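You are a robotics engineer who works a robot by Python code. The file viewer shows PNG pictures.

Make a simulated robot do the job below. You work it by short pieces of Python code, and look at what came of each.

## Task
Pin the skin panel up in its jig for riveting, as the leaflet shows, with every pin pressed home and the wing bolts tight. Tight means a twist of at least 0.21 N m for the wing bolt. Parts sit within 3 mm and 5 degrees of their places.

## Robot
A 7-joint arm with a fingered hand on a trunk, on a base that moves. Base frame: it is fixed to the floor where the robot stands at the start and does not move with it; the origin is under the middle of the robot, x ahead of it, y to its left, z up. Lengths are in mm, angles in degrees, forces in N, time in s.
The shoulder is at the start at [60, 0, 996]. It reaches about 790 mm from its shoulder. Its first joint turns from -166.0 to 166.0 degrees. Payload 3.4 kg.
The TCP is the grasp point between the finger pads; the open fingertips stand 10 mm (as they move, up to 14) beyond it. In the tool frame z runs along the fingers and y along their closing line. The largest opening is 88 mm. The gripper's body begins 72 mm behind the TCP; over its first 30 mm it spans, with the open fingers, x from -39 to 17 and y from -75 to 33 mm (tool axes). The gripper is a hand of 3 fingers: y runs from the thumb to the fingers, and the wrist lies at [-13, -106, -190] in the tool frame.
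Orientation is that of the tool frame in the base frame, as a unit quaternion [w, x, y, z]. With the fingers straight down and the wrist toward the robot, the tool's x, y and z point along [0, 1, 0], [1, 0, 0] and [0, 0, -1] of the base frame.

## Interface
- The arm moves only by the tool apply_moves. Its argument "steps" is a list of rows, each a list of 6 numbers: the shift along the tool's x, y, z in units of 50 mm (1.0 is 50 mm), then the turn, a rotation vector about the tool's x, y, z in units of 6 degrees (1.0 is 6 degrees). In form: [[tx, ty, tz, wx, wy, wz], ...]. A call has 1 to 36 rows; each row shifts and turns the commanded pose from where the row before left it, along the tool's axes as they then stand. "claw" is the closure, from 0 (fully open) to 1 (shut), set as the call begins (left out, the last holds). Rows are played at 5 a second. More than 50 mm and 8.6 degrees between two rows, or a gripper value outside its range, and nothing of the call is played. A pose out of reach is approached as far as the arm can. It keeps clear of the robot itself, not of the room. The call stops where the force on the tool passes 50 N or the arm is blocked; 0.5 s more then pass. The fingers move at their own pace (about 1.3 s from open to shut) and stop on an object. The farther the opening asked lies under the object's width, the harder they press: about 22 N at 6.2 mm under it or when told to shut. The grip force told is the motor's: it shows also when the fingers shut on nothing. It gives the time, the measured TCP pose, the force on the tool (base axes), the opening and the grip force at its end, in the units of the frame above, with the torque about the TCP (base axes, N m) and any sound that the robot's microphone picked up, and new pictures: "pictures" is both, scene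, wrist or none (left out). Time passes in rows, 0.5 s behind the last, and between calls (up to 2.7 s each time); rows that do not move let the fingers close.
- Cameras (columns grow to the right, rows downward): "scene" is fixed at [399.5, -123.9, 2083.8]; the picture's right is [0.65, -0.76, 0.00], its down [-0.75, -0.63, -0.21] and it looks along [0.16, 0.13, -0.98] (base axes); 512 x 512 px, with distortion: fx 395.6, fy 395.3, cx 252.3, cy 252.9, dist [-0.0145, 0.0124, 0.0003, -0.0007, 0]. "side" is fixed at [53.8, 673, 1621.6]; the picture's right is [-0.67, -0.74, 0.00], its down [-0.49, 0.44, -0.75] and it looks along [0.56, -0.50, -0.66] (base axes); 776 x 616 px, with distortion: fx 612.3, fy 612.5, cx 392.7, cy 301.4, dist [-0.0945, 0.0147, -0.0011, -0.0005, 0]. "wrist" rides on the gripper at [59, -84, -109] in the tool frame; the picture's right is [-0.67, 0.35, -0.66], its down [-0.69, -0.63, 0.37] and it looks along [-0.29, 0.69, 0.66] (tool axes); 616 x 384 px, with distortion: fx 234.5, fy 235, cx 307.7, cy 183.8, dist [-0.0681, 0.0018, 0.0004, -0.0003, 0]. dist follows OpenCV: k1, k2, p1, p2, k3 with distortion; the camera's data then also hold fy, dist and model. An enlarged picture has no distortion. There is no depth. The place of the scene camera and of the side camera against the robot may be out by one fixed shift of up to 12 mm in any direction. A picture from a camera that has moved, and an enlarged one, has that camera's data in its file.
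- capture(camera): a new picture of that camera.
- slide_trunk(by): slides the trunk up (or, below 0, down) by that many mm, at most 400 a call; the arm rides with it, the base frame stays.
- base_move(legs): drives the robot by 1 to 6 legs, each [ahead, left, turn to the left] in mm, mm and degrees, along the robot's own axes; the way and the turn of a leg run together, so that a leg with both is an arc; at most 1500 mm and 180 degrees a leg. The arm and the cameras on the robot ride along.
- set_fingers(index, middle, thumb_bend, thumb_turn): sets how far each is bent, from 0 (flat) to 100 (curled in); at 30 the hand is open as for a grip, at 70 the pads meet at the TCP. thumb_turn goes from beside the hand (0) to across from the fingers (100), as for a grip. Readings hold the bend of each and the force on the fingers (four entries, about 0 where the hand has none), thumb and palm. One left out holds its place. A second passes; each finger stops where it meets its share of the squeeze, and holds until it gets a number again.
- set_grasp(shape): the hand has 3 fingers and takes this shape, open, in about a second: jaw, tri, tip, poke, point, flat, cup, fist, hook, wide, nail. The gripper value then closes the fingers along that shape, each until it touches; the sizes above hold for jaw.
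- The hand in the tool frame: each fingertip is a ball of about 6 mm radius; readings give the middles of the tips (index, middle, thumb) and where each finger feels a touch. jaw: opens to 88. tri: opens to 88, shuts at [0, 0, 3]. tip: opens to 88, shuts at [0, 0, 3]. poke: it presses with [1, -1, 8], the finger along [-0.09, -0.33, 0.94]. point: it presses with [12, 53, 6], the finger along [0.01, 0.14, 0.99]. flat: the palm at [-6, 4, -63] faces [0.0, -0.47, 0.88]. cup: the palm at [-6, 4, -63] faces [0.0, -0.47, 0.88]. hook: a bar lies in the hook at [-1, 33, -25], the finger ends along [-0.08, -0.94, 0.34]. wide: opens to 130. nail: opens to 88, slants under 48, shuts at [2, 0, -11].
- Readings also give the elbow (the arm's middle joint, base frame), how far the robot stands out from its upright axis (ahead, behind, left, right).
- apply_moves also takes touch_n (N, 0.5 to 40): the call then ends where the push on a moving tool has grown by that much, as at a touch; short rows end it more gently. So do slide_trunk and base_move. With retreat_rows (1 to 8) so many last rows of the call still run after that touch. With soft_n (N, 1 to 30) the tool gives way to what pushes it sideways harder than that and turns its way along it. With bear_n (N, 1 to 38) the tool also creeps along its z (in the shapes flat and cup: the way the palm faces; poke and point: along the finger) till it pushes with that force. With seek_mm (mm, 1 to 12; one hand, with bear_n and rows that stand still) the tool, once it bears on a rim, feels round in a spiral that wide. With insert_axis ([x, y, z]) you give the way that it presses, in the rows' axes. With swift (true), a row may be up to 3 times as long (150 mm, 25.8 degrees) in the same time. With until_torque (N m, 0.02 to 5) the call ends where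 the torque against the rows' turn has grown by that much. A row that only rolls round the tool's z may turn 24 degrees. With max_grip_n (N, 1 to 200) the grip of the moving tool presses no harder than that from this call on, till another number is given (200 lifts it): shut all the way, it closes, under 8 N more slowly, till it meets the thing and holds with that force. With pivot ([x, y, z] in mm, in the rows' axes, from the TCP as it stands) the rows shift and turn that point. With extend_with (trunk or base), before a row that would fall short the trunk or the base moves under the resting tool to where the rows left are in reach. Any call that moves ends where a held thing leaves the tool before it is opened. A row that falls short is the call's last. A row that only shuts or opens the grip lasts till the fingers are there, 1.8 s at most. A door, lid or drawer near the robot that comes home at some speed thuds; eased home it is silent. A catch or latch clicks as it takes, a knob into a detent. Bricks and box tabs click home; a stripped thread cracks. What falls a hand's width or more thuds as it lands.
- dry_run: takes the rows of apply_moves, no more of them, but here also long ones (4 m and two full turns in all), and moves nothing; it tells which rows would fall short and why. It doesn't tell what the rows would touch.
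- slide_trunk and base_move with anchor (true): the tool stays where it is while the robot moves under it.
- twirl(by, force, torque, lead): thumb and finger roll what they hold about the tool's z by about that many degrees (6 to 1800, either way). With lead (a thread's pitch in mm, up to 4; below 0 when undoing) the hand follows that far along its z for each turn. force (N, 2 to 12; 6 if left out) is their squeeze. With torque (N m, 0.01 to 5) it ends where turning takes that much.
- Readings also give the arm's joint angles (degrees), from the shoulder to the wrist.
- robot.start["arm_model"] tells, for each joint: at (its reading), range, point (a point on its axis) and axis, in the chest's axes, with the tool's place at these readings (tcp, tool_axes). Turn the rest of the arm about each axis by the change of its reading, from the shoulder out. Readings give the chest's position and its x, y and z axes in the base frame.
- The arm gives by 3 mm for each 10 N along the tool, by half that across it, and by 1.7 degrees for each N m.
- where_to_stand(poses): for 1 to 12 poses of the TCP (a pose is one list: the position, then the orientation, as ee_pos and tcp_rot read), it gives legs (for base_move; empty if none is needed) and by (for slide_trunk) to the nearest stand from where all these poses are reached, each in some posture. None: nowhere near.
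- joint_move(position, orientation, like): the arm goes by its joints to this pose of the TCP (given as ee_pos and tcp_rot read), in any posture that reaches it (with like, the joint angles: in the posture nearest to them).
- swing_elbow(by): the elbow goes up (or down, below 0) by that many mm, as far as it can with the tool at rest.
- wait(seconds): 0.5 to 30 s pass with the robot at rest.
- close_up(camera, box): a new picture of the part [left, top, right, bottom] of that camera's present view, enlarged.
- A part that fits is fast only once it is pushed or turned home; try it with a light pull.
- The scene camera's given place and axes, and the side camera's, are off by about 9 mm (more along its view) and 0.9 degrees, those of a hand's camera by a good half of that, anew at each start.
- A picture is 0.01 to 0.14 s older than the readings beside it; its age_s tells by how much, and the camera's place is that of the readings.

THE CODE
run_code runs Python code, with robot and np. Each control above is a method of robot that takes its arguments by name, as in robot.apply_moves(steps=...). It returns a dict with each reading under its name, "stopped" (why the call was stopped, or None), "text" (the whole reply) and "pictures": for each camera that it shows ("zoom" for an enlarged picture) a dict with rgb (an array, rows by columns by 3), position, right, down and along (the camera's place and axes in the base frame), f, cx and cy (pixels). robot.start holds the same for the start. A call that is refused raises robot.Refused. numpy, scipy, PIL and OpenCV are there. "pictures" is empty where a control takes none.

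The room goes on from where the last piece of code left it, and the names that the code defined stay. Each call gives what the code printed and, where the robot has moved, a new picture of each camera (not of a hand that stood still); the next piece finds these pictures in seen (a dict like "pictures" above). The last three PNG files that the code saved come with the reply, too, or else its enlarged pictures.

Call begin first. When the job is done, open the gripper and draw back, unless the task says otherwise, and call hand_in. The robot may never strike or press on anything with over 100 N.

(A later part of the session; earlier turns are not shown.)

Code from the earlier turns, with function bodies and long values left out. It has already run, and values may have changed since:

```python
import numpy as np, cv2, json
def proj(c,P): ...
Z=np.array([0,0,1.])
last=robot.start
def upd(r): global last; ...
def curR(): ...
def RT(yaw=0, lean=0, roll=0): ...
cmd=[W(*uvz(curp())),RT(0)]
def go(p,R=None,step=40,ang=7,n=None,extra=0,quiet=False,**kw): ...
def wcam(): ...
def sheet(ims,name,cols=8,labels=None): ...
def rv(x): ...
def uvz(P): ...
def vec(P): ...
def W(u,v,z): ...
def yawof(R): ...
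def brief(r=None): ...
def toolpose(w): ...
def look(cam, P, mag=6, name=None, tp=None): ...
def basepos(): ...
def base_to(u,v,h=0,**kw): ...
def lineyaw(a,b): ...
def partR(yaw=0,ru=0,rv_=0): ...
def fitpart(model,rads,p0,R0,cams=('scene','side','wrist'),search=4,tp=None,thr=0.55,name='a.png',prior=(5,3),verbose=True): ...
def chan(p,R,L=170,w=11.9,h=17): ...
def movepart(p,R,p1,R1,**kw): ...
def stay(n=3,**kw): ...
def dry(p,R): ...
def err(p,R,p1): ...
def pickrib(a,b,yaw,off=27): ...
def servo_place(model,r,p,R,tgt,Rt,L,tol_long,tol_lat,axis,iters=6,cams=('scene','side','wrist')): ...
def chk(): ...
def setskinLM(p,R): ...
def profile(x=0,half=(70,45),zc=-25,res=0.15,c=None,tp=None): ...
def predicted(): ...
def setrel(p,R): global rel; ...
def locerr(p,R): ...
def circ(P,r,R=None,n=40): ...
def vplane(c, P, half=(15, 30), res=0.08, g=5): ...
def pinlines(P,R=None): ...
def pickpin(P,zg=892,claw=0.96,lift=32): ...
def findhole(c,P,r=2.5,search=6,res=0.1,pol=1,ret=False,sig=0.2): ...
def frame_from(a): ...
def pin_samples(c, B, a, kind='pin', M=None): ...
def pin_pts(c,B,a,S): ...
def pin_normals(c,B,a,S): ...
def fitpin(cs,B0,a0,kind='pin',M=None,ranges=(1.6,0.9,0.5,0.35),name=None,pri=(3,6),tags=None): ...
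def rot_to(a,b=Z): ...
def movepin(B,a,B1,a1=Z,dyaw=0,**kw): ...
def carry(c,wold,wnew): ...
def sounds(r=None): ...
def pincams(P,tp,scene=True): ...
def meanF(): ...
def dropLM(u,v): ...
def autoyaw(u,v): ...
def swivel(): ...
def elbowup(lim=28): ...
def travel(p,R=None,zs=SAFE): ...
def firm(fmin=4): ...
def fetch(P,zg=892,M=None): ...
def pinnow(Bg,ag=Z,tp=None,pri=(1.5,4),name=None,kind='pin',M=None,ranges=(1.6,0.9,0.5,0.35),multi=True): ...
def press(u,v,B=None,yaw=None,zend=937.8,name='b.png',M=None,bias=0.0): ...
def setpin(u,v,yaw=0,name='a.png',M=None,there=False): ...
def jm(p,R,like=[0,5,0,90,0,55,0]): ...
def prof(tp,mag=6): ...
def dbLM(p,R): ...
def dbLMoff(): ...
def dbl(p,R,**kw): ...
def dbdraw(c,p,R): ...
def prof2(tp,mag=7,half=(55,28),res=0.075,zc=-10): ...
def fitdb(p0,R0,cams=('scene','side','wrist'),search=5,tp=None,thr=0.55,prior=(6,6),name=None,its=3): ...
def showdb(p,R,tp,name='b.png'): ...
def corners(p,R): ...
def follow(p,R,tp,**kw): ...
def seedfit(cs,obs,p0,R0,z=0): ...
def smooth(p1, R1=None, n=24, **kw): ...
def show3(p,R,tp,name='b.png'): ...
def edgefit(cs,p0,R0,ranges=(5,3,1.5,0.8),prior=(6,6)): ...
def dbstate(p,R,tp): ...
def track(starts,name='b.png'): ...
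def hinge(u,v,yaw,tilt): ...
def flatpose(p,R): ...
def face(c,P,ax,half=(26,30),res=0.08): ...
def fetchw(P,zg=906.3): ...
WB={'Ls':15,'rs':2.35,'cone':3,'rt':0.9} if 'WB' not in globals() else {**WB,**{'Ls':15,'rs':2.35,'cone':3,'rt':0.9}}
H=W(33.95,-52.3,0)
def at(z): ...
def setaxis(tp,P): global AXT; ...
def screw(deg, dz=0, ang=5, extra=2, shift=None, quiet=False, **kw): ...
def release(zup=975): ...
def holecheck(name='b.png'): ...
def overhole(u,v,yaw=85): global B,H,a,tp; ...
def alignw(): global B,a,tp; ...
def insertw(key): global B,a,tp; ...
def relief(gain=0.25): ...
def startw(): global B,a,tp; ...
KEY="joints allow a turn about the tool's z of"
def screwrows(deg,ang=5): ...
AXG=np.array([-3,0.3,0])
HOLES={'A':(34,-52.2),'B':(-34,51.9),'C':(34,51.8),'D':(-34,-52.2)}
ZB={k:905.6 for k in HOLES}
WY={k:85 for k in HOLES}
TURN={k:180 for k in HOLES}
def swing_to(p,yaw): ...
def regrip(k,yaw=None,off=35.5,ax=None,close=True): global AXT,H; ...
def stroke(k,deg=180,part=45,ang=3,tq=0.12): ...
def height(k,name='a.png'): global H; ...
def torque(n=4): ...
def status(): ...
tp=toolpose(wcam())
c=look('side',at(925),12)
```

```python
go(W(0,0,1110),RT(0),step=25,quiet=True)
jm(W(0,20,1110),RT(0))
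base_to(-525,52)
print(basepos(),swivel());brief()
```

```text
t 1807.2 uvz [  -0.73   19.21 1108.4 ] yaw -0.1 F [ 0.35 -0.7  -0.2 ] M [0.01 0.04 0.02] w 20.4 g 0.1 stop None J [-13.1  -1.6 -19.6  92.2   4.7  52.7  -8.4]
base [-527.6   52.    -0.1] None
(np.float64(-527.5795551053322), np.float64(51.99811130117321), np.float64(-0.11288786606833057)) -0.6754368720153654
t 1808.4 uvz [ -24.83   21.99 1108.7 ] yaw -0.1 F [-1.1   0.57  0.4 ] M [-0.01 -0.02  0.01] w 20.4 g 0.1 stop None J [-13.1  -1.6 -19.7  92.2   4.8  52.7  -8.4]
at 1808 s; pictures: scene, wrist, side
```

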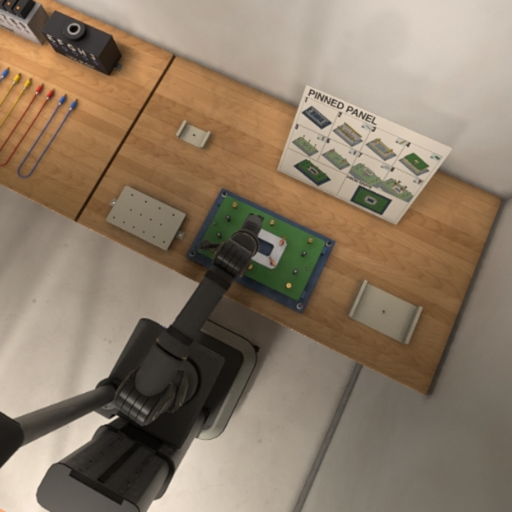

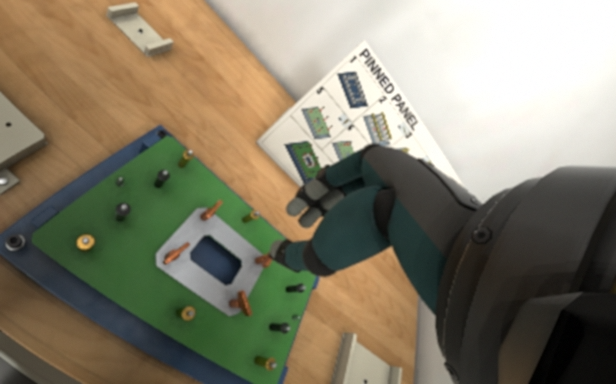

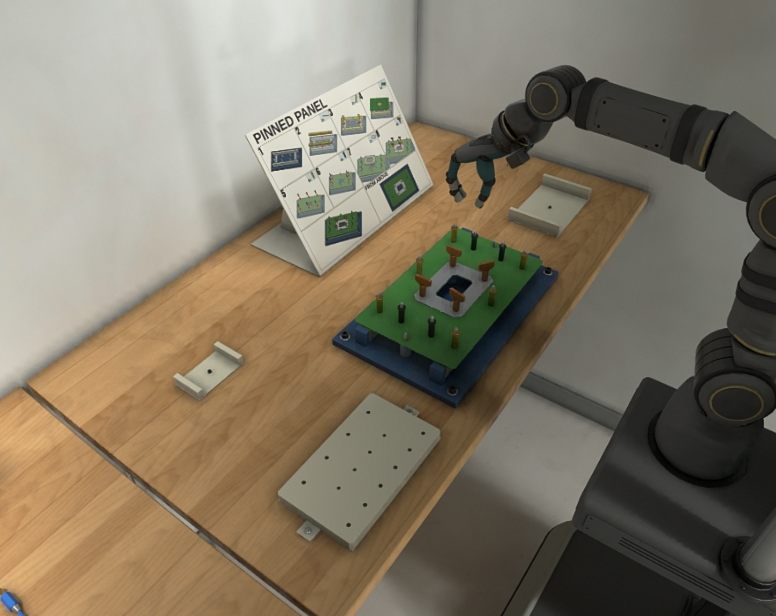

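```python
def wingpts(k,yaw,zB):
    P=W(*HOLES[k],zB);ex=RT(yaw)[:,0];ey=RT(yaw)[:,1]
    prof=[(15.8,29.5),(15.8,40),(15,40.8),(6,24)]
    return np.array([P+sx*x*ex+sy*2.4*ey+z*Z for x,z in prof for sx in(-1,1) for sy in(-1,1)])
def wingyaw(k,name=None,cams=('side','scene'),tp=None):
    P=W(*HOLES[k],ZB[k]);cs=[look(c,P+28*Z,12 if c!='wrist' else 4,tp=tp) for c in cams]
    ms=[]
    for c in cs:
        h=cv2.cvtColor(c['rgb'],cv2.COLOR_RGB2HSV).astype(int)
        ms.append(((h[...,0]<14)|(h[...,0]>175))&(h[...,1]>135))
    def sil(c,yaw):
        m=np.zeros(c['rgb'].shape[:2],np.uint8)
        cv2.fillConvexPoly(m,cv2.convexHull(np.round(proj(c,wingpts(k,yaw,ZB[k]))*16).astype(np.int32)),1,8,4);return m>0
    ys=np.arange(-90,90,1.0);sc_=[]
    for y in ys:
        s=0
        for c,m in zip(cs,ms):
            q=sil(c,y);pm=c['f']/((P-c['position'])@c['along'])
            s+=((q&m).sum()-(q&~m).sum())/pm**2
        sc_.append(s)
    y=ys[int(np.argmax(sc_))];outs=[]
    for c in cs:
        im=c['rgb'].copy();cv2.polylines(im,[cv2.convexHull(np.round(proj(c,wingpts(k,y,ZB[k]))).astype(np.int32))],True,(0,255,255),1);outs.append(im)
    return y,max(sc_),outs
go(W(0,-150,1110),RT(0),step=25,quiet=True,extra=2)
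ims=[]
for k in 'ABCD':
    y,s,o=wingyaw(k);print(k,y,'%.0f'%s);ims+=[cv2.resize(i,(388,308)) for i in o]
sheet(ims,'a.png',4)
```

```text
A 84.0 93
B 76.0 -25
C 87.0 11
D -29.0 -50
at 1811 s; pictures: scene, wrist, side, a.png
```

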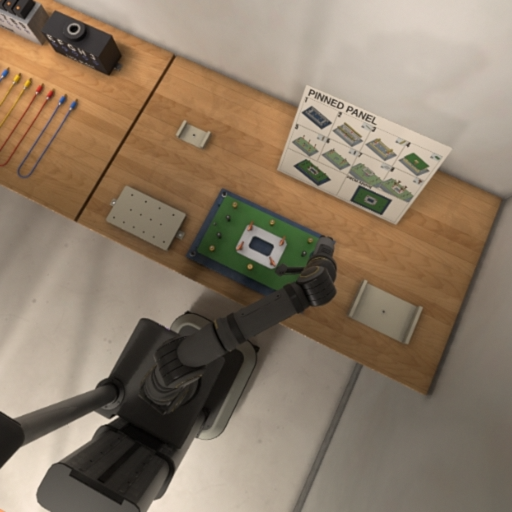

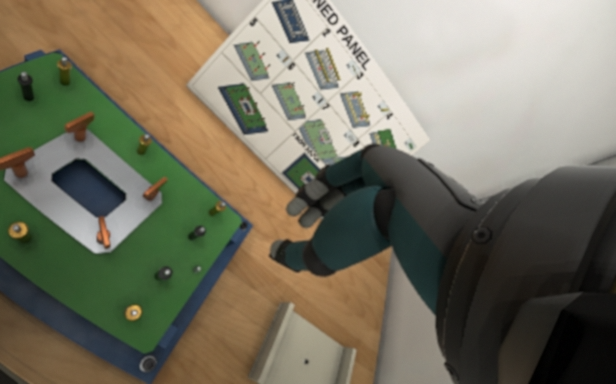

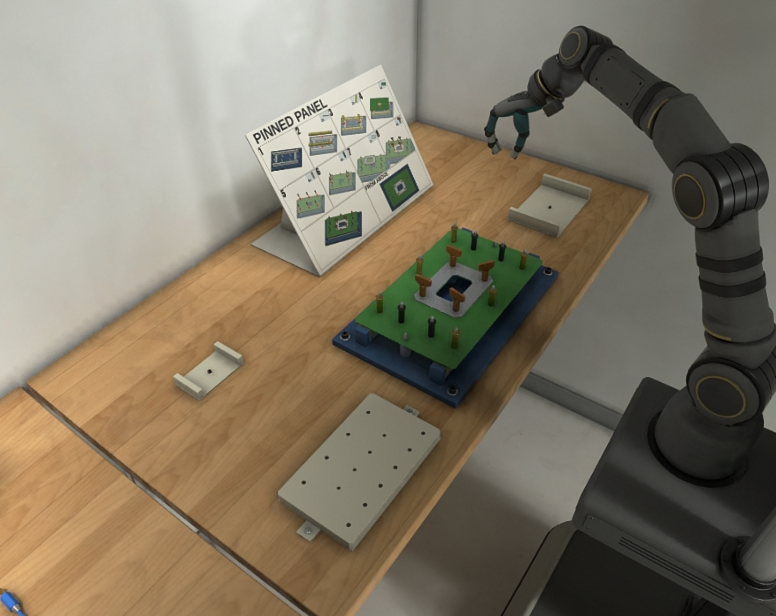

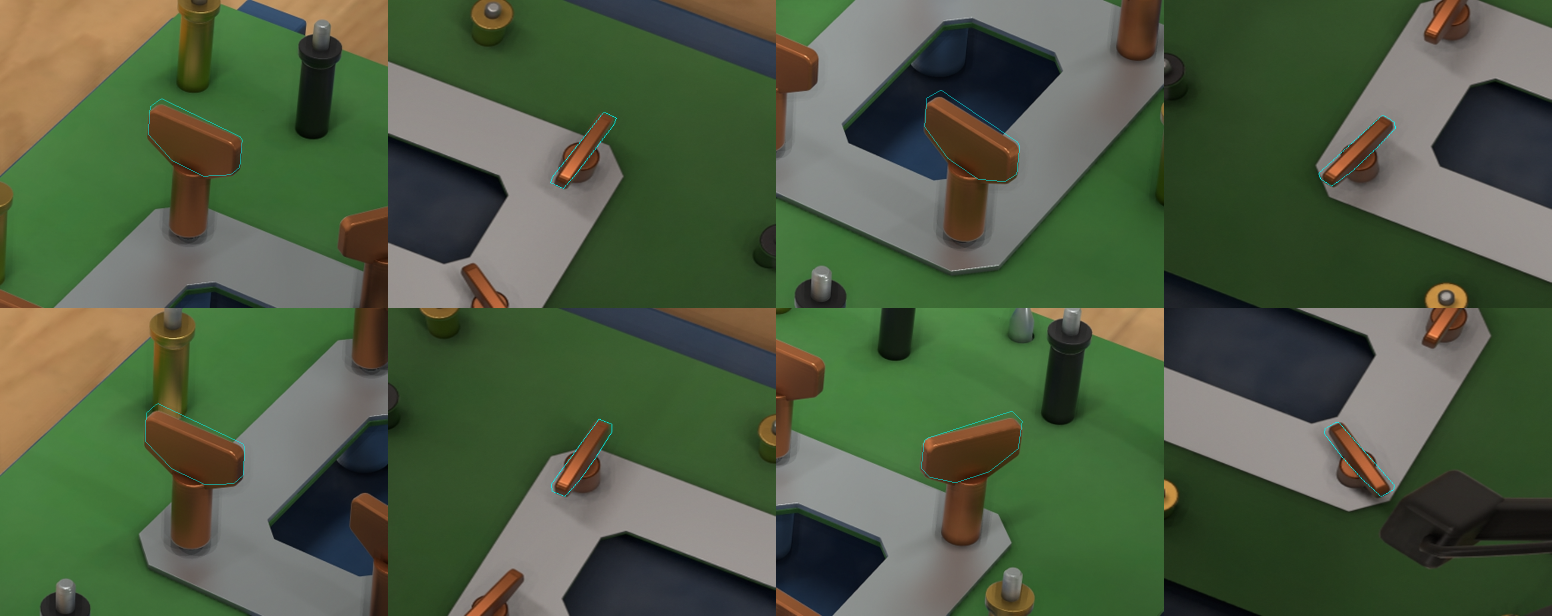

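```python
WY.update(A=84,B=76,C=87,D=-29)
def hover(k,yaw):
    global H
    H=W(*HOLES[k],0)
    go(at(1000)-RT(0)@AXG,RT(0),step=25,quiet=True)
    swing_to(at(972)-RT(yaw)@AXG,yaw)
    tp=toolpose(wcam())
    Bm,am,inl,outs=fitpin([look('side',at(ZB[k]+12),12),look('wrist',at(ZB[k]+15),4.5,tp=tp)],at(ZB[k]),Z,kind='wing',M=WB,pri=(1.5,0.2),tags=('body',))
    sheet(outs,'c.png',2);print('   hover fit',vec(Bm-at(ZB[k])),inl,'TCP',uvz(tp[0]),'swivel',swivel(),last['joint angles'],last.get(KEY))
    return np.linalg.norm(Bm-at(ZB[k]))
e=hover('C',85)
assert e<2.5
for i in range(3):
    regrip('C',85);st=stroke('C')
    ZB['C']=height('C')
    if st: break
```

```text
hover fit [ 0.12 -0.07  0.01] [32, 15] TCP [ 31.32  53.16 972.07] swivel 1.315924813624236 [10.6, 42.1, -2.0, 57.2, 38.0, 87.2, -101.4] [200.0, -20.0]
   grip C F [-0.42  2.17  0.02] M [ 0.07 -0.03  0.03] [13.9, 9.0, 0.0, 0.0, 19.9, 0.1] 0.5 swivel -1
   yaw 40.0 F [-1.43  2.03  0.22] M [ 0.   -0.04  0.  ] ff [12.9  8.2 20.9] [] 
   yaw -5.3 F [ 2.    0.06 -0.1 ] M [-0.05  0.01  0.06] ff [12.9  9.4 19.7] [] 
   yaw -49.9 F [ 1.06 -0.21 -0.08] M [-0.02 -0.05  0.08] ff [12.8  9.1 19.8] [] 
   yaw -94.8 F [0.83 0.75 0.06] M [-0.04 -0.    0.06] ff [12.   7.6 20.8] [] 
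   height C z 904.94 side miss px 0.8 [34] turned 360
   grip C F [ 1.3  -0.08  0.06] M [ 0.05 -0.04 -0.05] [13.2, 6.6, 0.0, 0.0, 20.2, 0.0] 0.7 swivel 6
   yaw 40.3 F [ 0.93 -0.61 -0.14] M [-0.01 -0.06  0.03] ff [13.5  7.7 20.3] [] 
   yaw -4.8 F [1.36 0.24 0.21] M [ 0.02 -0.03  0.  ] ff [14.1  8.2 19.7] [] 
   yaw -49.8 F [ 2.71 -1.54  0.26] M [-0.04  0.02  0.05] ff [13.7  8.4 19.2] [] 
   yaw -94.4 F [ 1.47 -0.02 -0.21] M [-0.03 -0.07 -0.01] ff [13.7  7.8 21.9] [] 
   height C z 904.42 side miss px 1.0 [34] turned 540
   swivel 11 -> 11 [3.2, 42.2, -15.6, 58.1, 46.5, 89.7, -105.1]
   grip C F [-0.15  0.66  0.18] M [-0.01 -0.01  0.02] [13.1, 7.9, 0.1, 0.0, 20.5, 0.1] 0.3 swivel 10
   yaw 40.1 F [-0.15 -0.72 -0.21] M [ 0.01 -0.    0.  ] ff [14.4  6.9 21.4] [] 
   yaw -5.2 F [-1.92 -3.19  0.2 ] M [-0.03 -0.    0.03] ff [10.   9.8 22.1] [] 
   yaw -50.0 F [2.09 0.57 0.65] M [ 0.   -0.03  0.01] ff [12.7  9.2 20.7] [] 
   yaw -95.1 F [ 6.16 -0.51  0.01] M [-0.02 -0.01  0.03] ff [11.7 10.4 22.1] [] 
   height C z 903.90 side miss px 0.8 [35] turned 720
at 1903 s; pictures: scene, wrist, side, c.png, a.png
```

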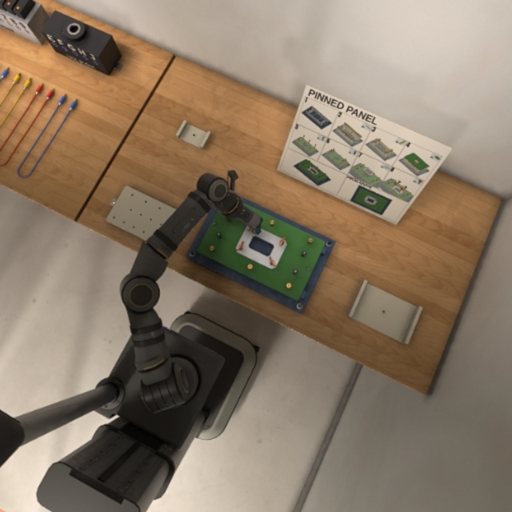

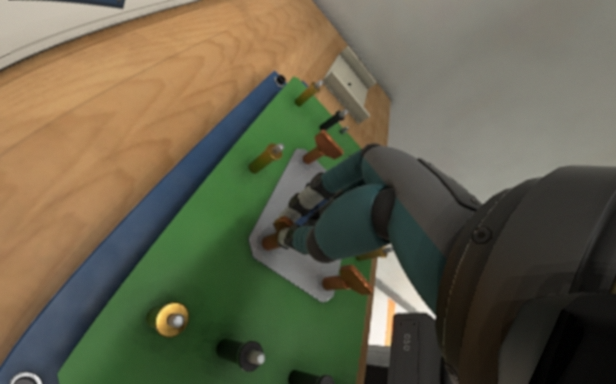

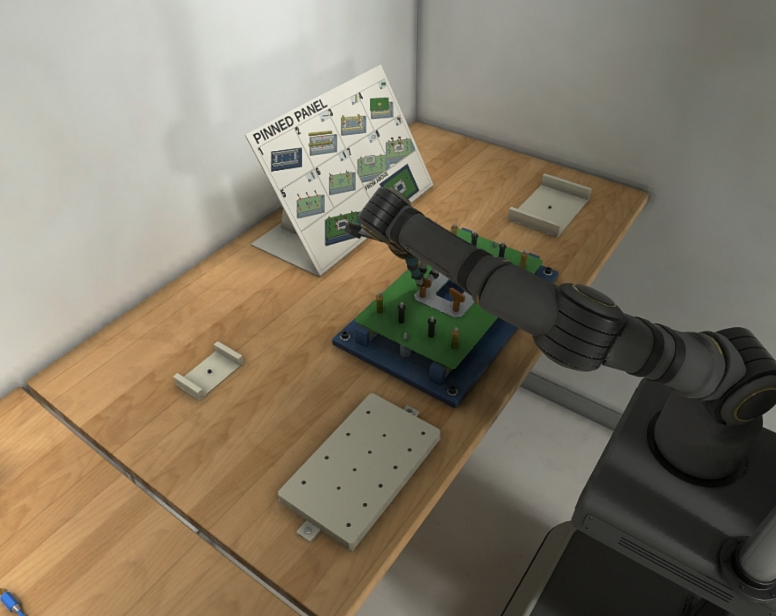

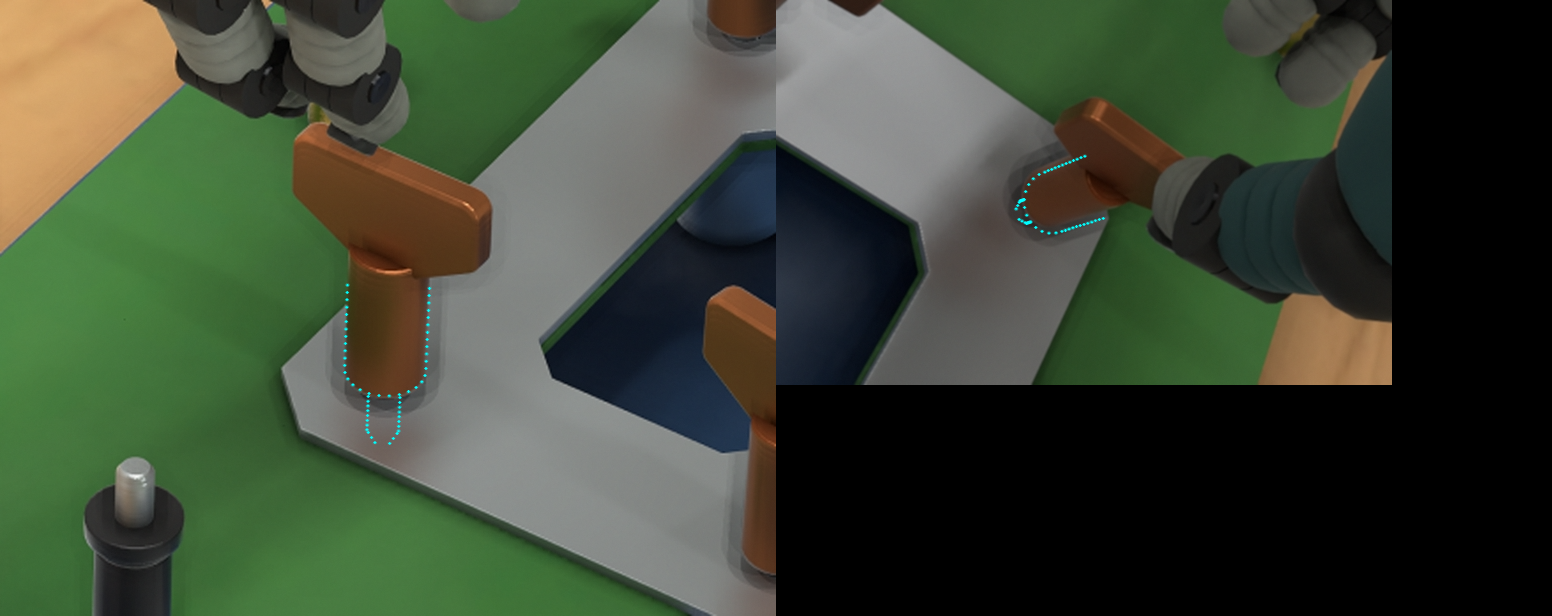

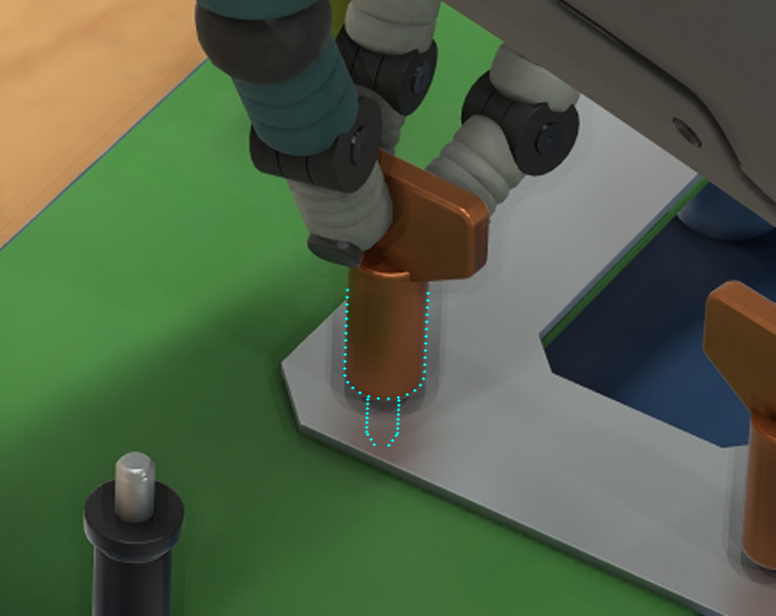

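```python
print(swivel(),uvz(last['elbow']),last['joint angles'])
def swing_to(p,yaw):
    y0=yawof(cmd[1]);p0=cmd[0].copy()
    n=2 if abs(yaw-y0)>120 else 1
    if abs(swivel())>25: elbowup(25)
    for i in range(1,n+1):
        r=go(p0+(p-p0)*i/n,RT(y0+(yaw-y0)*i/n),ang=7,step=20,quiet=True,extra=2 if i==n else 0)
        if r['stopped']: raise Exception(r['stopped'])
        if i<n: elbowup(12)
def rundown(k,n=5):
    for i in range(n):
        regrip(k,85);st=stroke(k,ang=2.5 if ZB[k]<902.9 else 3)
        print('   end swivel %.0f'%swivel(),uvz(last['elbow']))
        ZB[k]=height(k)
        if st: return st
rundown('C',5)
```

```text
63.3335339798372 [-273.94  196.04 1112.1 ] [-45.8, 64.7, -75.8, 61.8, 24.6, 85.5, 83.4]
   swivel 64 -> 11 [-21.4, 42.7, -17.1, 57.4, -24.4, 90.1, 104.6]
   swivel -20 -> -13 [20.3, 42.7, 16.0, 57.2, 26.3, 84.2, -96.8]
   grip C F [0.38 2.01 0.15] M [ 0.03 -0.03  0.02] [14.8, 7.8, 0.1, 0.0, 19.4, 0.0] 0.2 swivel -12
   yaw 40.0 F [ 0.56  3.14 -0.13] M [0.04 0.   0.02] ff [14.9  8.2 19.9] [] 
   yaw -5.1 F [-0.25  1.21  0.12] M [ 0.03 -0.07  0.03] ff [13.1  7.4 21.1] [] 
   yaw -50.0 F [ 5.4   1.   -0.08] M [-0.05 -0.07  0.02] ff [14.   8.4 19.5] [] 
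   yaw -95.1 F [ 2.64 -1.63  0.12] M [-0.06 -0.02  0.05] ff [13.3  8.5 20.3] [] 
   end swivel 33 [-274.22  157.68 1156.6 ]
   height C z 903.42 side miss px 0.9 [35] turned 900
   swivel 34 -> 10 [-21.3, 42.9, -16.5, 57.2, -24.8, 90.3, 104.7]
   swivel -21 -> -11 [20.6, 42.3, 16.1, 58.0, 26.2, 84.0, -97.0]
   grip C F [-0.39 -0.14  0.12] M [0.02 0.03 0.01] [11.6, 7.4, 0.0, 0.0, 20.0, 0.0] 0.6 swivel -11
   yaw 40.0 F [ 0.02 -0.66  0.09] M [ 0.03 -0.02  0.03] ff [12.6  8.4 21.5] [] 
   yaw -4.9 F [-0.52  0.48  0.27] M [ 0.03 -0.07  0.  ] ff [11.7  8.5 21.1] [] 
   yaw -50.0 F [ 3.62 -2.9  -0.03] M [-0.02 -0.01  0.05] ff [13.2  9.9 18.4] [] 
   yaw -95.1 F [-0.52 -3.43 -0.12] M [-0.02 -0.01  0.03] ff [12.  10.  19.1] [] 
   end swivel 33 [-279.69  157.12 1156.2 ]
   height C z 902.90 side miss px 0.9 [35] turned 1080
   swivel 32 -> 12 [-22.3, 43.0, -18.6, 56.9, -23.3, 90.3, 104.0]
   swivel -20 -> -11 [19.7, 42.3, 15.0, 57.7, 27.1, 84.2, -96.8]
   grip C F [-0.41  0.29  0.08] M [ 0.02 -0.    0.  ] [12.0, 6.8, 0.0, 0.1, 19.2, 0.0] 2.6 swivel -11
   yaw 40.2 F [3.58 0.61 0.14] M [-0.01 -0.05  0.04] ff [12.7 11.3 19.8] [] 
   yaw -4.6 F [ 0.91 -1.85 -0.18] M [-0.01 -0.04  0.01] ff [11.9  8.2 18.7] [] 
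   yaw -49.7 F [ 1.08  0.76 -0.02] M [ 0.01 -0.06  0.03] ff [12.6  8.4 20.3] [] 
   yaw -94.7 F [ 2.89 -1.85 -0.09] M [-0.   -0.01  0.01] ff [12.5 10.8 21.7] [] 
   end swivel 36 [-275.4   164.02 1153.2 ]
   height C z 902.28 side miss px 0.9 [35] turned 1260
   swivel 36 -> 16 [-24.2, 43.1, -22.1, 58.0, -21.3, 89.0, 103.1]
   swivel -16 -> -16 [24.3, 43.4, 23.5, 57.7, 21.3, 83.2, -94.6]
   grip C F [0.23 1.27 0.21] M [ 0.08 -0.04  0.02] [13.0, 8.5, 0.0, 0.1, 19.7, 0.1] 0.6 swivel -15
   yaw 40.4 F [1.34 5.11 0.65] M [ 0.01 -0.    0.06] ff [13.7  9.6 19.4] [] 
   yaw -5.0 F [3.52 0.63 0.18] M [ 0.04 -0.05  0.04] ff [14.1  6.7 17.3] [] 
   yaw -49.6 F [ 3.26 -0.73  0.47] M [ 0.   -0.03  0.02] ff [13.2  7.1 18.1] [] 
   yaw -94.7 F [ 1.38 -1.59  0.13] M [-0.1   0.    0.05] ff [10.   9.6 17.9] [] 
   end swivel 25 [-274.05  143.06 1164.  ]
   height C z 901.84 side miss px 0.6 [36] turned 1440
   swivel 28 -> 21 [-27.4, 44.6, -28.7, 57.4, -16.8, 88.5, 100.9]
   swivel -16 -> -16 [23.4, 43.1, 21.2, 58.0, 22.9, 83.1, -96.0]
   grip C F [ 0.08 -0.58  0.02] M [ 0.01 -0.01  0.02] [11.4, 7.1, 0.1, 0.1, 20.7, 0.0] 0.2 swivel -15
   yaw 40.3 F [-0.31  0.57  0.  ] M [0.04 0.   0.1 ] ff [12.2  9.5 21.5] [] 
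   yaw -4.5 F [1.92 2.83 0.02] M [ 0.05 -0.02  0.18] ff [12.5 14.7 24.4] [] 
   yaw -49.6 F [ 4.66 -0.41  0.15] M [-0.01 -0.07  0.25] ff [14.5 14.9 24.9] [] 
   yaw -81.1 F [-0.46 -1.95 -0.7 ] M [ 0.   -0.04  0.17] ff [14.9 10.6 24.6] [] stopped in row 14: the torque grew by the amount asked; the commanded pose is now the measured one
   end swivel 24 [-296.2  149.8 1187.5]
   height C z 901.68 side miss px 0.7 [35] turned 1606
at 2083 s; pictures: scene, wrist, side, a.png
```

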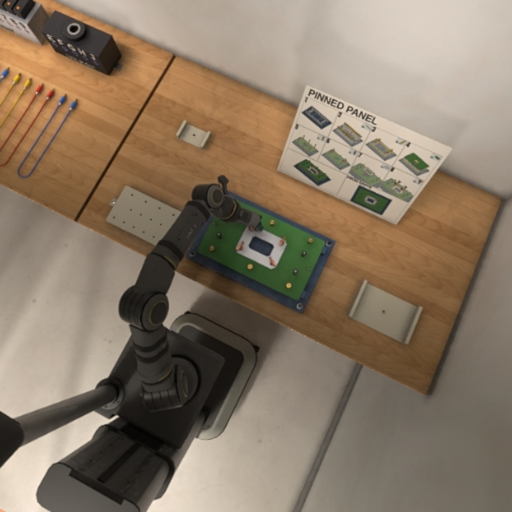

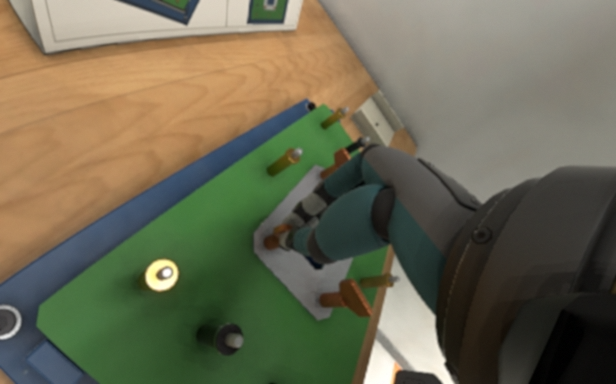

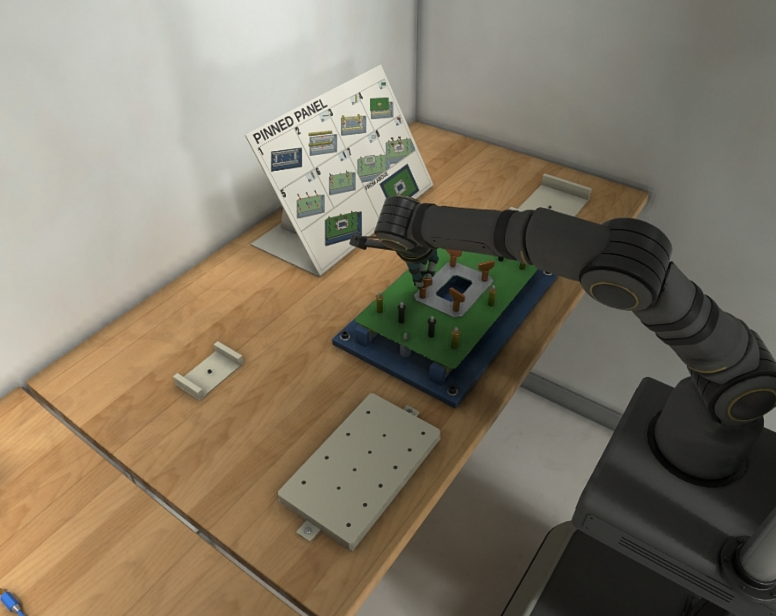

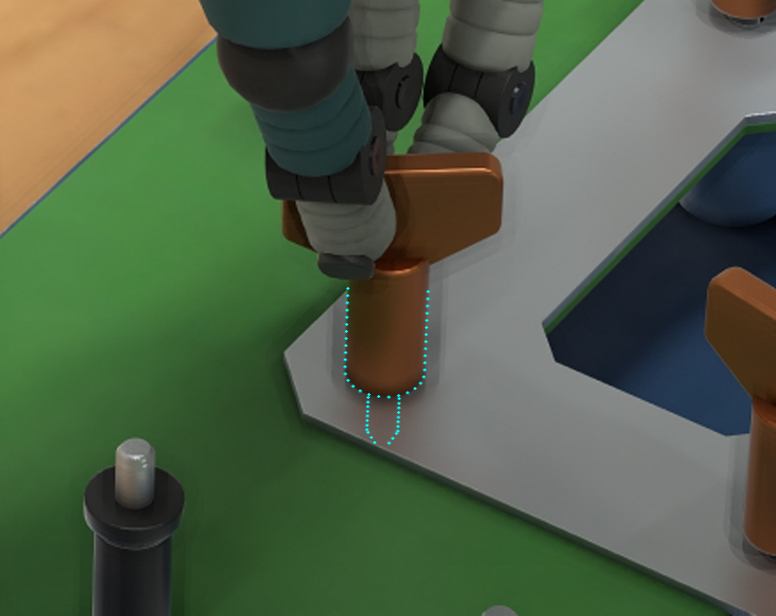

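```python
def tighten(k,target=0.31,step=4,nmax=10):
    for i in range(nmax):
        if yawof(cmd[1])<-108: print('range end');return False
        screw(step,0,ang=1,extra=1,shift=relief(),quiet=True)
        mz=status();y=wingyaw(k,cams=('side',))[0];print('      wing',y)
        if mz>target: return True
    return False
status();print(wingyaw('C',cams=('side',))[0],last.get(KEY))
ok=tighten('C');print(ok)
sheet([look('side',at(925),12)['rgb']],'a.png',1)
```

```text
yaw -80.6 cmd -81.1 Mz 0.290 [0.24 0.36 0.31 0.28] F [ 2.2  -1.81 -0.57] ff [12.1 17.6 26.4] tips [[1.7, 3.3], [-12.3, 10.3], [-3.6, -6.8]] []
40.0 None
   yaw -85.0 cmd -85.1 Mz 0.177 [0.1  0.23 0.19 0.2 ] F [-1.   -1.04 -0.  ] ff [ 7.2 16.4 23.8] tips [[4.9, 2.4], [-8.3, 9.0], [-3.3, -6.9]] []
      wing 40.0
   yaw -89.1 cmd -89.1 Mz 0.248 [0.28 0.23 0.23 0.22] F [0.3  2.73 0.57] ff [ 9.7 15.3 27. ] tips [[5.2, 2.7], [-8.2, 10.2], [-1.3, -6.4]] []
      wing 40.0
   yaw -92.7 cmd -93.1 Mz 0.295 [0.32 0.25 0.3  0.29] F [1.47 1.66 1.36] ff [ 9.  18.  27.8] tips [[5.2, 2.7], [-8.2, 10.2], [-2.1, -5.7]] []
      wing 38.0
   yaw -96.9 cmd -97.1 Mz 0.269 [0.4  0.22 0.22 0.23] F [1.82 0.46 0.57] ff [ 9.7 14.6 24.2] tips [[5.4, 3.6], [-8.4, 9.6], [-2.0, -6.8]] []
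      wing 40.0
   yaw -100.8 cmd -101.1 Mz 0.279 [0.28 0.27 0.29 0.28] F [-2.51  0.03  0.75] ff [ 7.6 17.4 26.1] tips [[3.6, 2.6], [-7.6, 10.4], [-1.9, -7.0]] []
      wing 41.0
   yaw -104.7 cmd -105.1 Mz 0.405 [0.43 0.4  0.4  0.42] F [ 5.11 -3.28  0.65] ff [ 7.1 23.1 26.3] tips [[3.6, 2.6], [-12.8, 11.4], [-1.6, -6.8]] []
      wing 43.0
True
at 2107 s; pictures: scene, wrist, side, a.png
```

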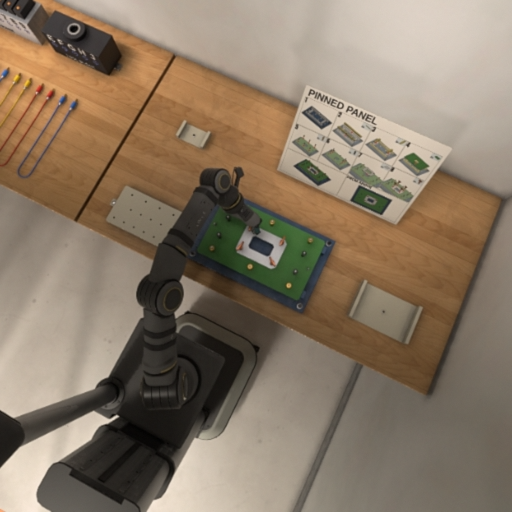

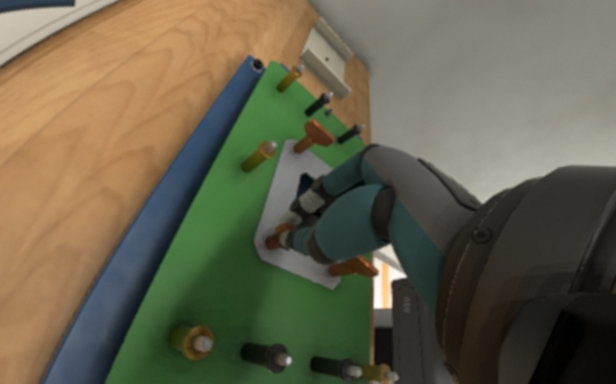

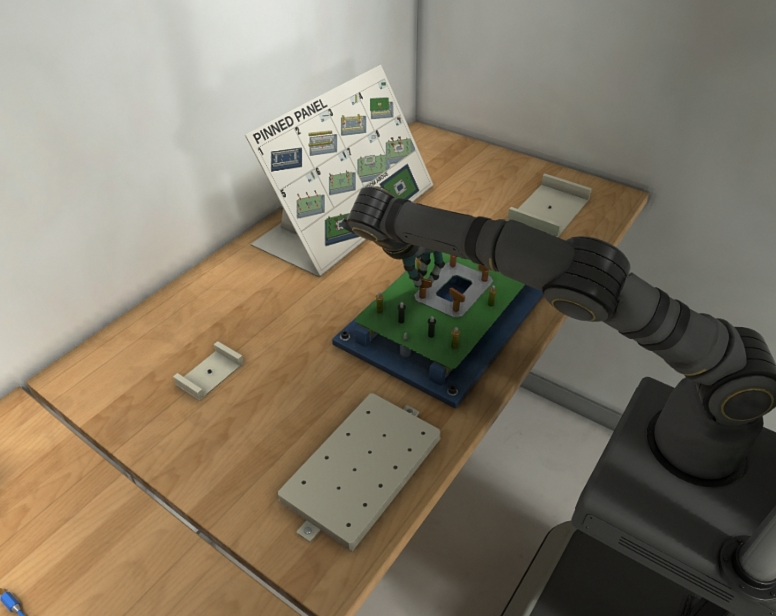

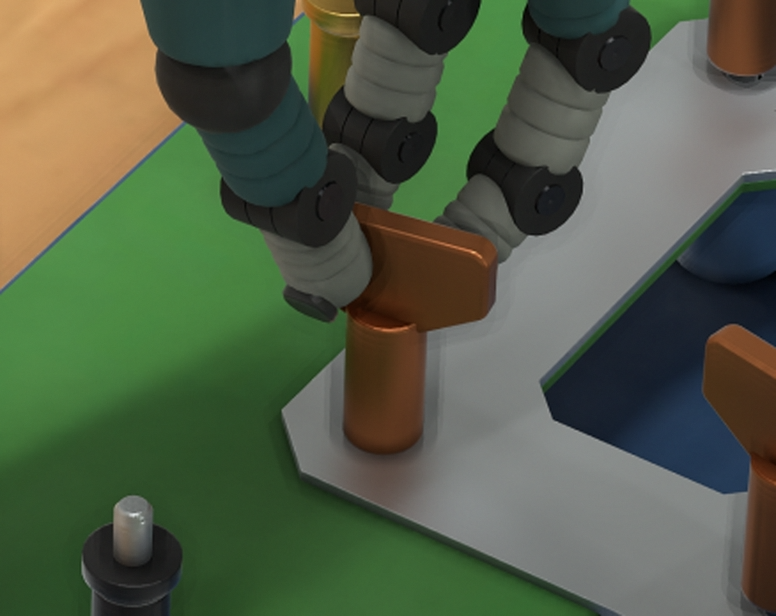

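```python
stay(4,claw=1-24/88,quiet=True)
status()
release(980)
swing_to(np.array([cmd[0][0],cmd[0][1],1020]),0)
elbowup(10)
base_to(-525,-45)
ims=[]
for k in 'ABCD':
    y,s,o=wingyaw(k);print(k,y,'%.0f'%s);ims+=[cv2.resize(i,(388,308)) for i in o]
sheet(ims,'a.png',4);print(swivel(),last['joint angles'])
```

```text
yaw -104.7 cmd -105.1 Mz -0.003 [-0.02  0.02  0.   -0.01] F [-0.08 -0.08  0.01] ff [0.1 0.  0. ] tips [[5.6, 17.4], [-9.5, 18.8], [-0.7, -19.1]] []
   swivel 30 -> 21 [-23.3, 51.7, -27.9, 43.6, -14.0, 100.3, 106.7]
base [-523.6  -45.2   -0. ] None
A 80.0 -183
B 74.0 -116
C -81.0 18
D 24.0 -301
1.6678934551394669 [-5.6, 12.7, -8.0, 91.9, 4.6, 38.7, -4.0]
at 2121 s; pictures: scene, wrist, side, a.png
```

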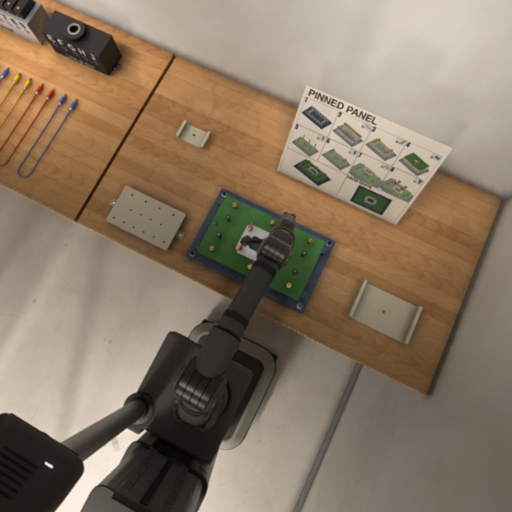

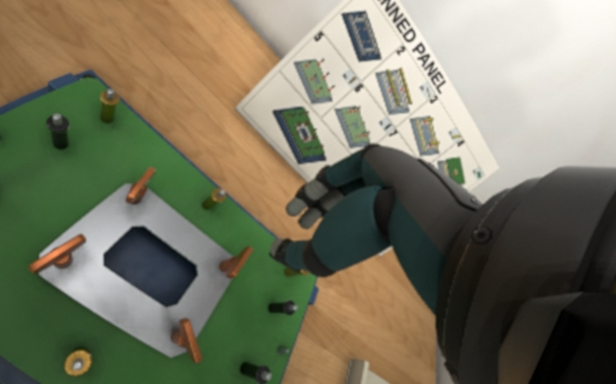

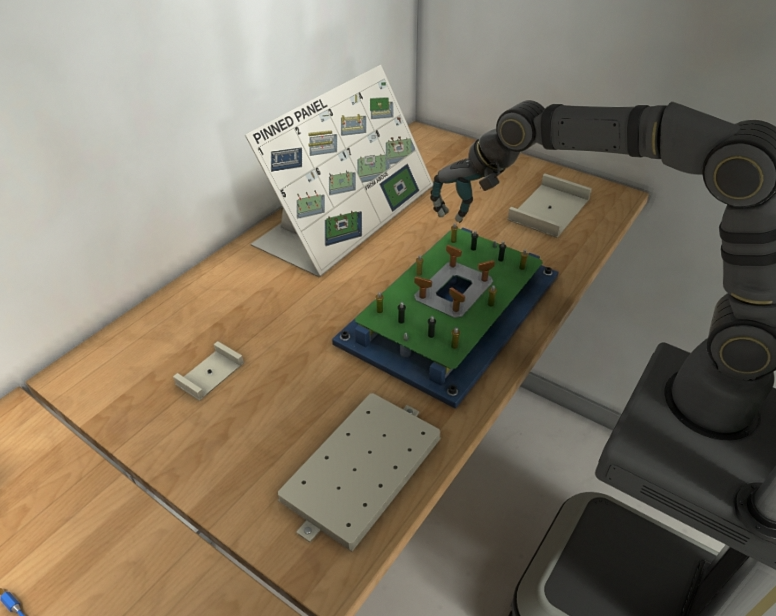

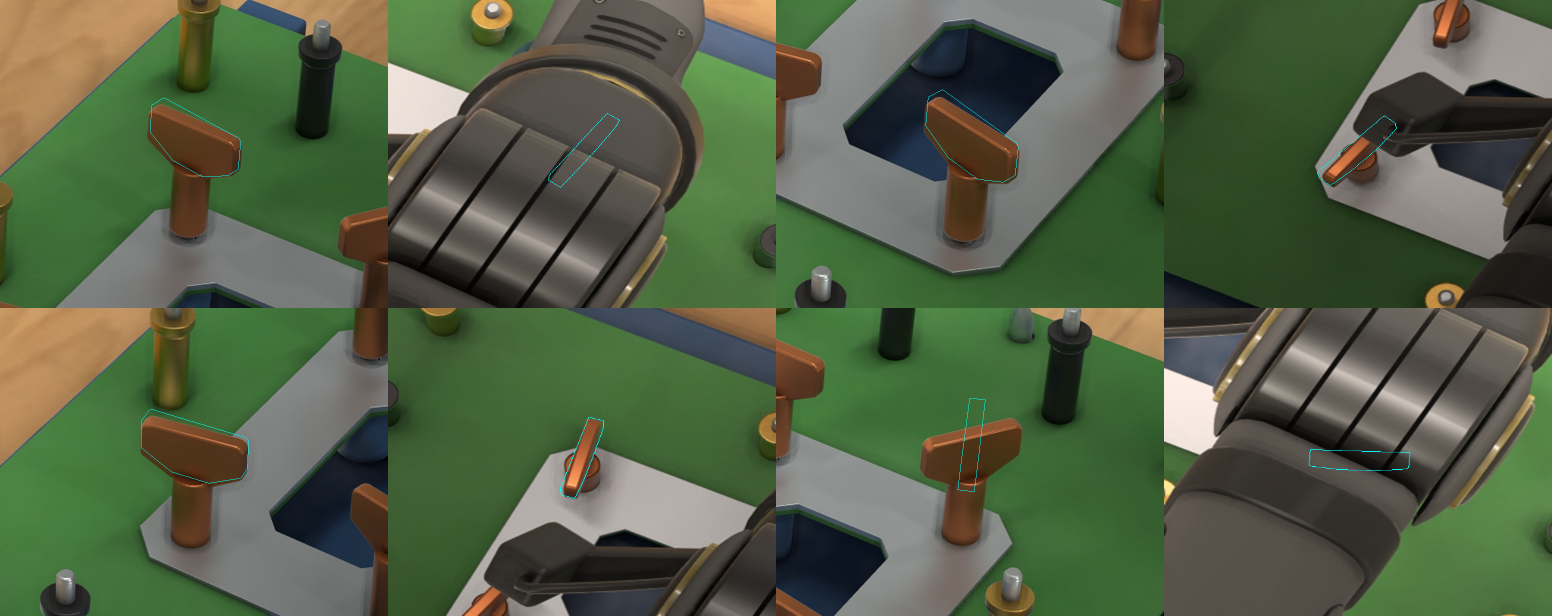

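```python
def stroke(k,deg=180,part=45,ang=3,tq=0.12):
    y0=yawof(cmd[1]);done=0;st=None;log=[]
    if ZB[k]<902.5: part=30
    while done<deg-0.1:
        d=min(part,deg-done)
        fz=meanF()[2]
        r=screw(d,-1.1*d/360+np.clip(0.25*(fz-0.5),-0.7,0.7),ang=ang,extra=3,until_torque=tq,shift=relief(),quiet=True)
        log.append('%.0f:%.2f/%.1fN%s'%(yawof(curR()),last['moment'][2],np.linalg.norm(meanF()),sounds() or ''))
        done+=d
        if r['stopped'] or np.linalg.norm(meanF())>9 or last['moment'][2]>0.14: st=r['stopped'] or 'force/torque';break
    print('   ',' '.join(log),st or '')
    TURN[k]+=y0-yawof(cmd[1])
    return st
e=hover('A',85)
assert e<2.5
print(rundown('A',5))
```

```text
hover fit [ 0.53 -0.85 -0.11] [25, 25] TCP [ 31.57 -52.64 970.21] swivel -8.793501476269626 [19.2, 41.7, 12.0, 58.8, 29.0, 84.4, -99.1] [210.0, -20.0]
   grip A F [-0.65  0.2  -0.2 ] M [ 0.05  0.02 -0.01] [12.5, 5.7, 0.0, 0.0, 17.9, 0.0] 2.9 swivel -8
    40:0.04/0.1N -5:0.07/1.7N -50:0.04/4.5N -95:0.06/4.7N 
   end swivel 35 [-276.06   63.2  1157.8 ]
   height A z 905.22 side miss px 0.2 [25] turned 360
   swivel 35 -> 15 [-24.5, 43.0, -23.5, 58.4, -20.5, 88.6, 102.2]
   swivel -15 -> -15 [24.3, 43.1, 21.9, 57.8, 22.4, 83.9, -95.9]
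   grip A F [-0.45  1.46 -0.14] M [ 0.05 -0.02  0.02] [13.7, 9.1, 0.0, 0.0, 20.9, 0.0] 0.1 swivel -16
    40:-0.02/3.5N -5:0.04/1.4N -50:0.05/2.5N -95:0.04/5.3N 
   end swivel 27 [-275.14   44.81 1163.5 ]
   height A z 904.56 side miss px 0.6 [32] turned 540
   swivel 27 -> 19 [-26.5, 43.6, -27.4, 58.8, -18.1, 88.1, 101.1]
   swivel -13 -> -13 [22.5, 43.0, 18.8, 57.4, 24.3, 84.3, -96.6]
   grip A F [ 0.04  1.19 -0.03] M [ 0.03 -0.03  0.02] [13.5, 8.3, 0.1, 0.1, 19.7, 0.0] 0.7 swivel -14
    40:0.05/2.5N -5:0.07/2.3N -50:0.01/0.9N -95:0.03/3.1N 
   end swivel 28 [-275.96   47.88 1165.  ]
   height A z 904.16 side miss px 0.1 [25] turned 720
   swivel 29 -> 22 [-28.2, 43.9, -30.6, 59.1, -15.9, 87.4, 100.4]
   swivel -12 -> -12 [21.5, 42.9, 16.5, 57.3, 26.2, 84.6, -97.4]
   grip A F [-1.02  1.08  0.29] M [0.   0.01 0.06] [13.3, 6.1, 0.1, 0.0, 17.6, 0.0] 4.4 swivel -12
    40:0.07/1.4N -5:0.03/1.2N -50:0.02/3.0N -95:0.03/3.4N 
   end swivel 30 [-276.42   52.92 1161.5 ]
   height A z 903.62 side miss px 0.2 [28] turned 900
   swivel 29 -> 4 [-15.5, 41.3, -6.5, 58.4, -31.8, 91.1, 107.1]
   swivel -30 -> -22 [28.3, 44.5, 30.3, 57.5, 16.1, 82.9, -93.1]
   grip A F [-0.53  0.51 -0.02] M [-0.   -0.01  0.05] [13.0, 9.1, 0.1, 0.0, 20.7, 0.0] 0.0 swivel -21
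    40:0.02/1.6N -5:0.03/0.5N -50:0.05/2.6N -95:0.07/5.4N 
   end swivel 21 [-271.93   34.4  1171.  ]
   height A z 903.08 side miss px 0.4 [25] turned 1080
None
at 2282 s; pictures: scene, wrist, side, c.png, a.png
```

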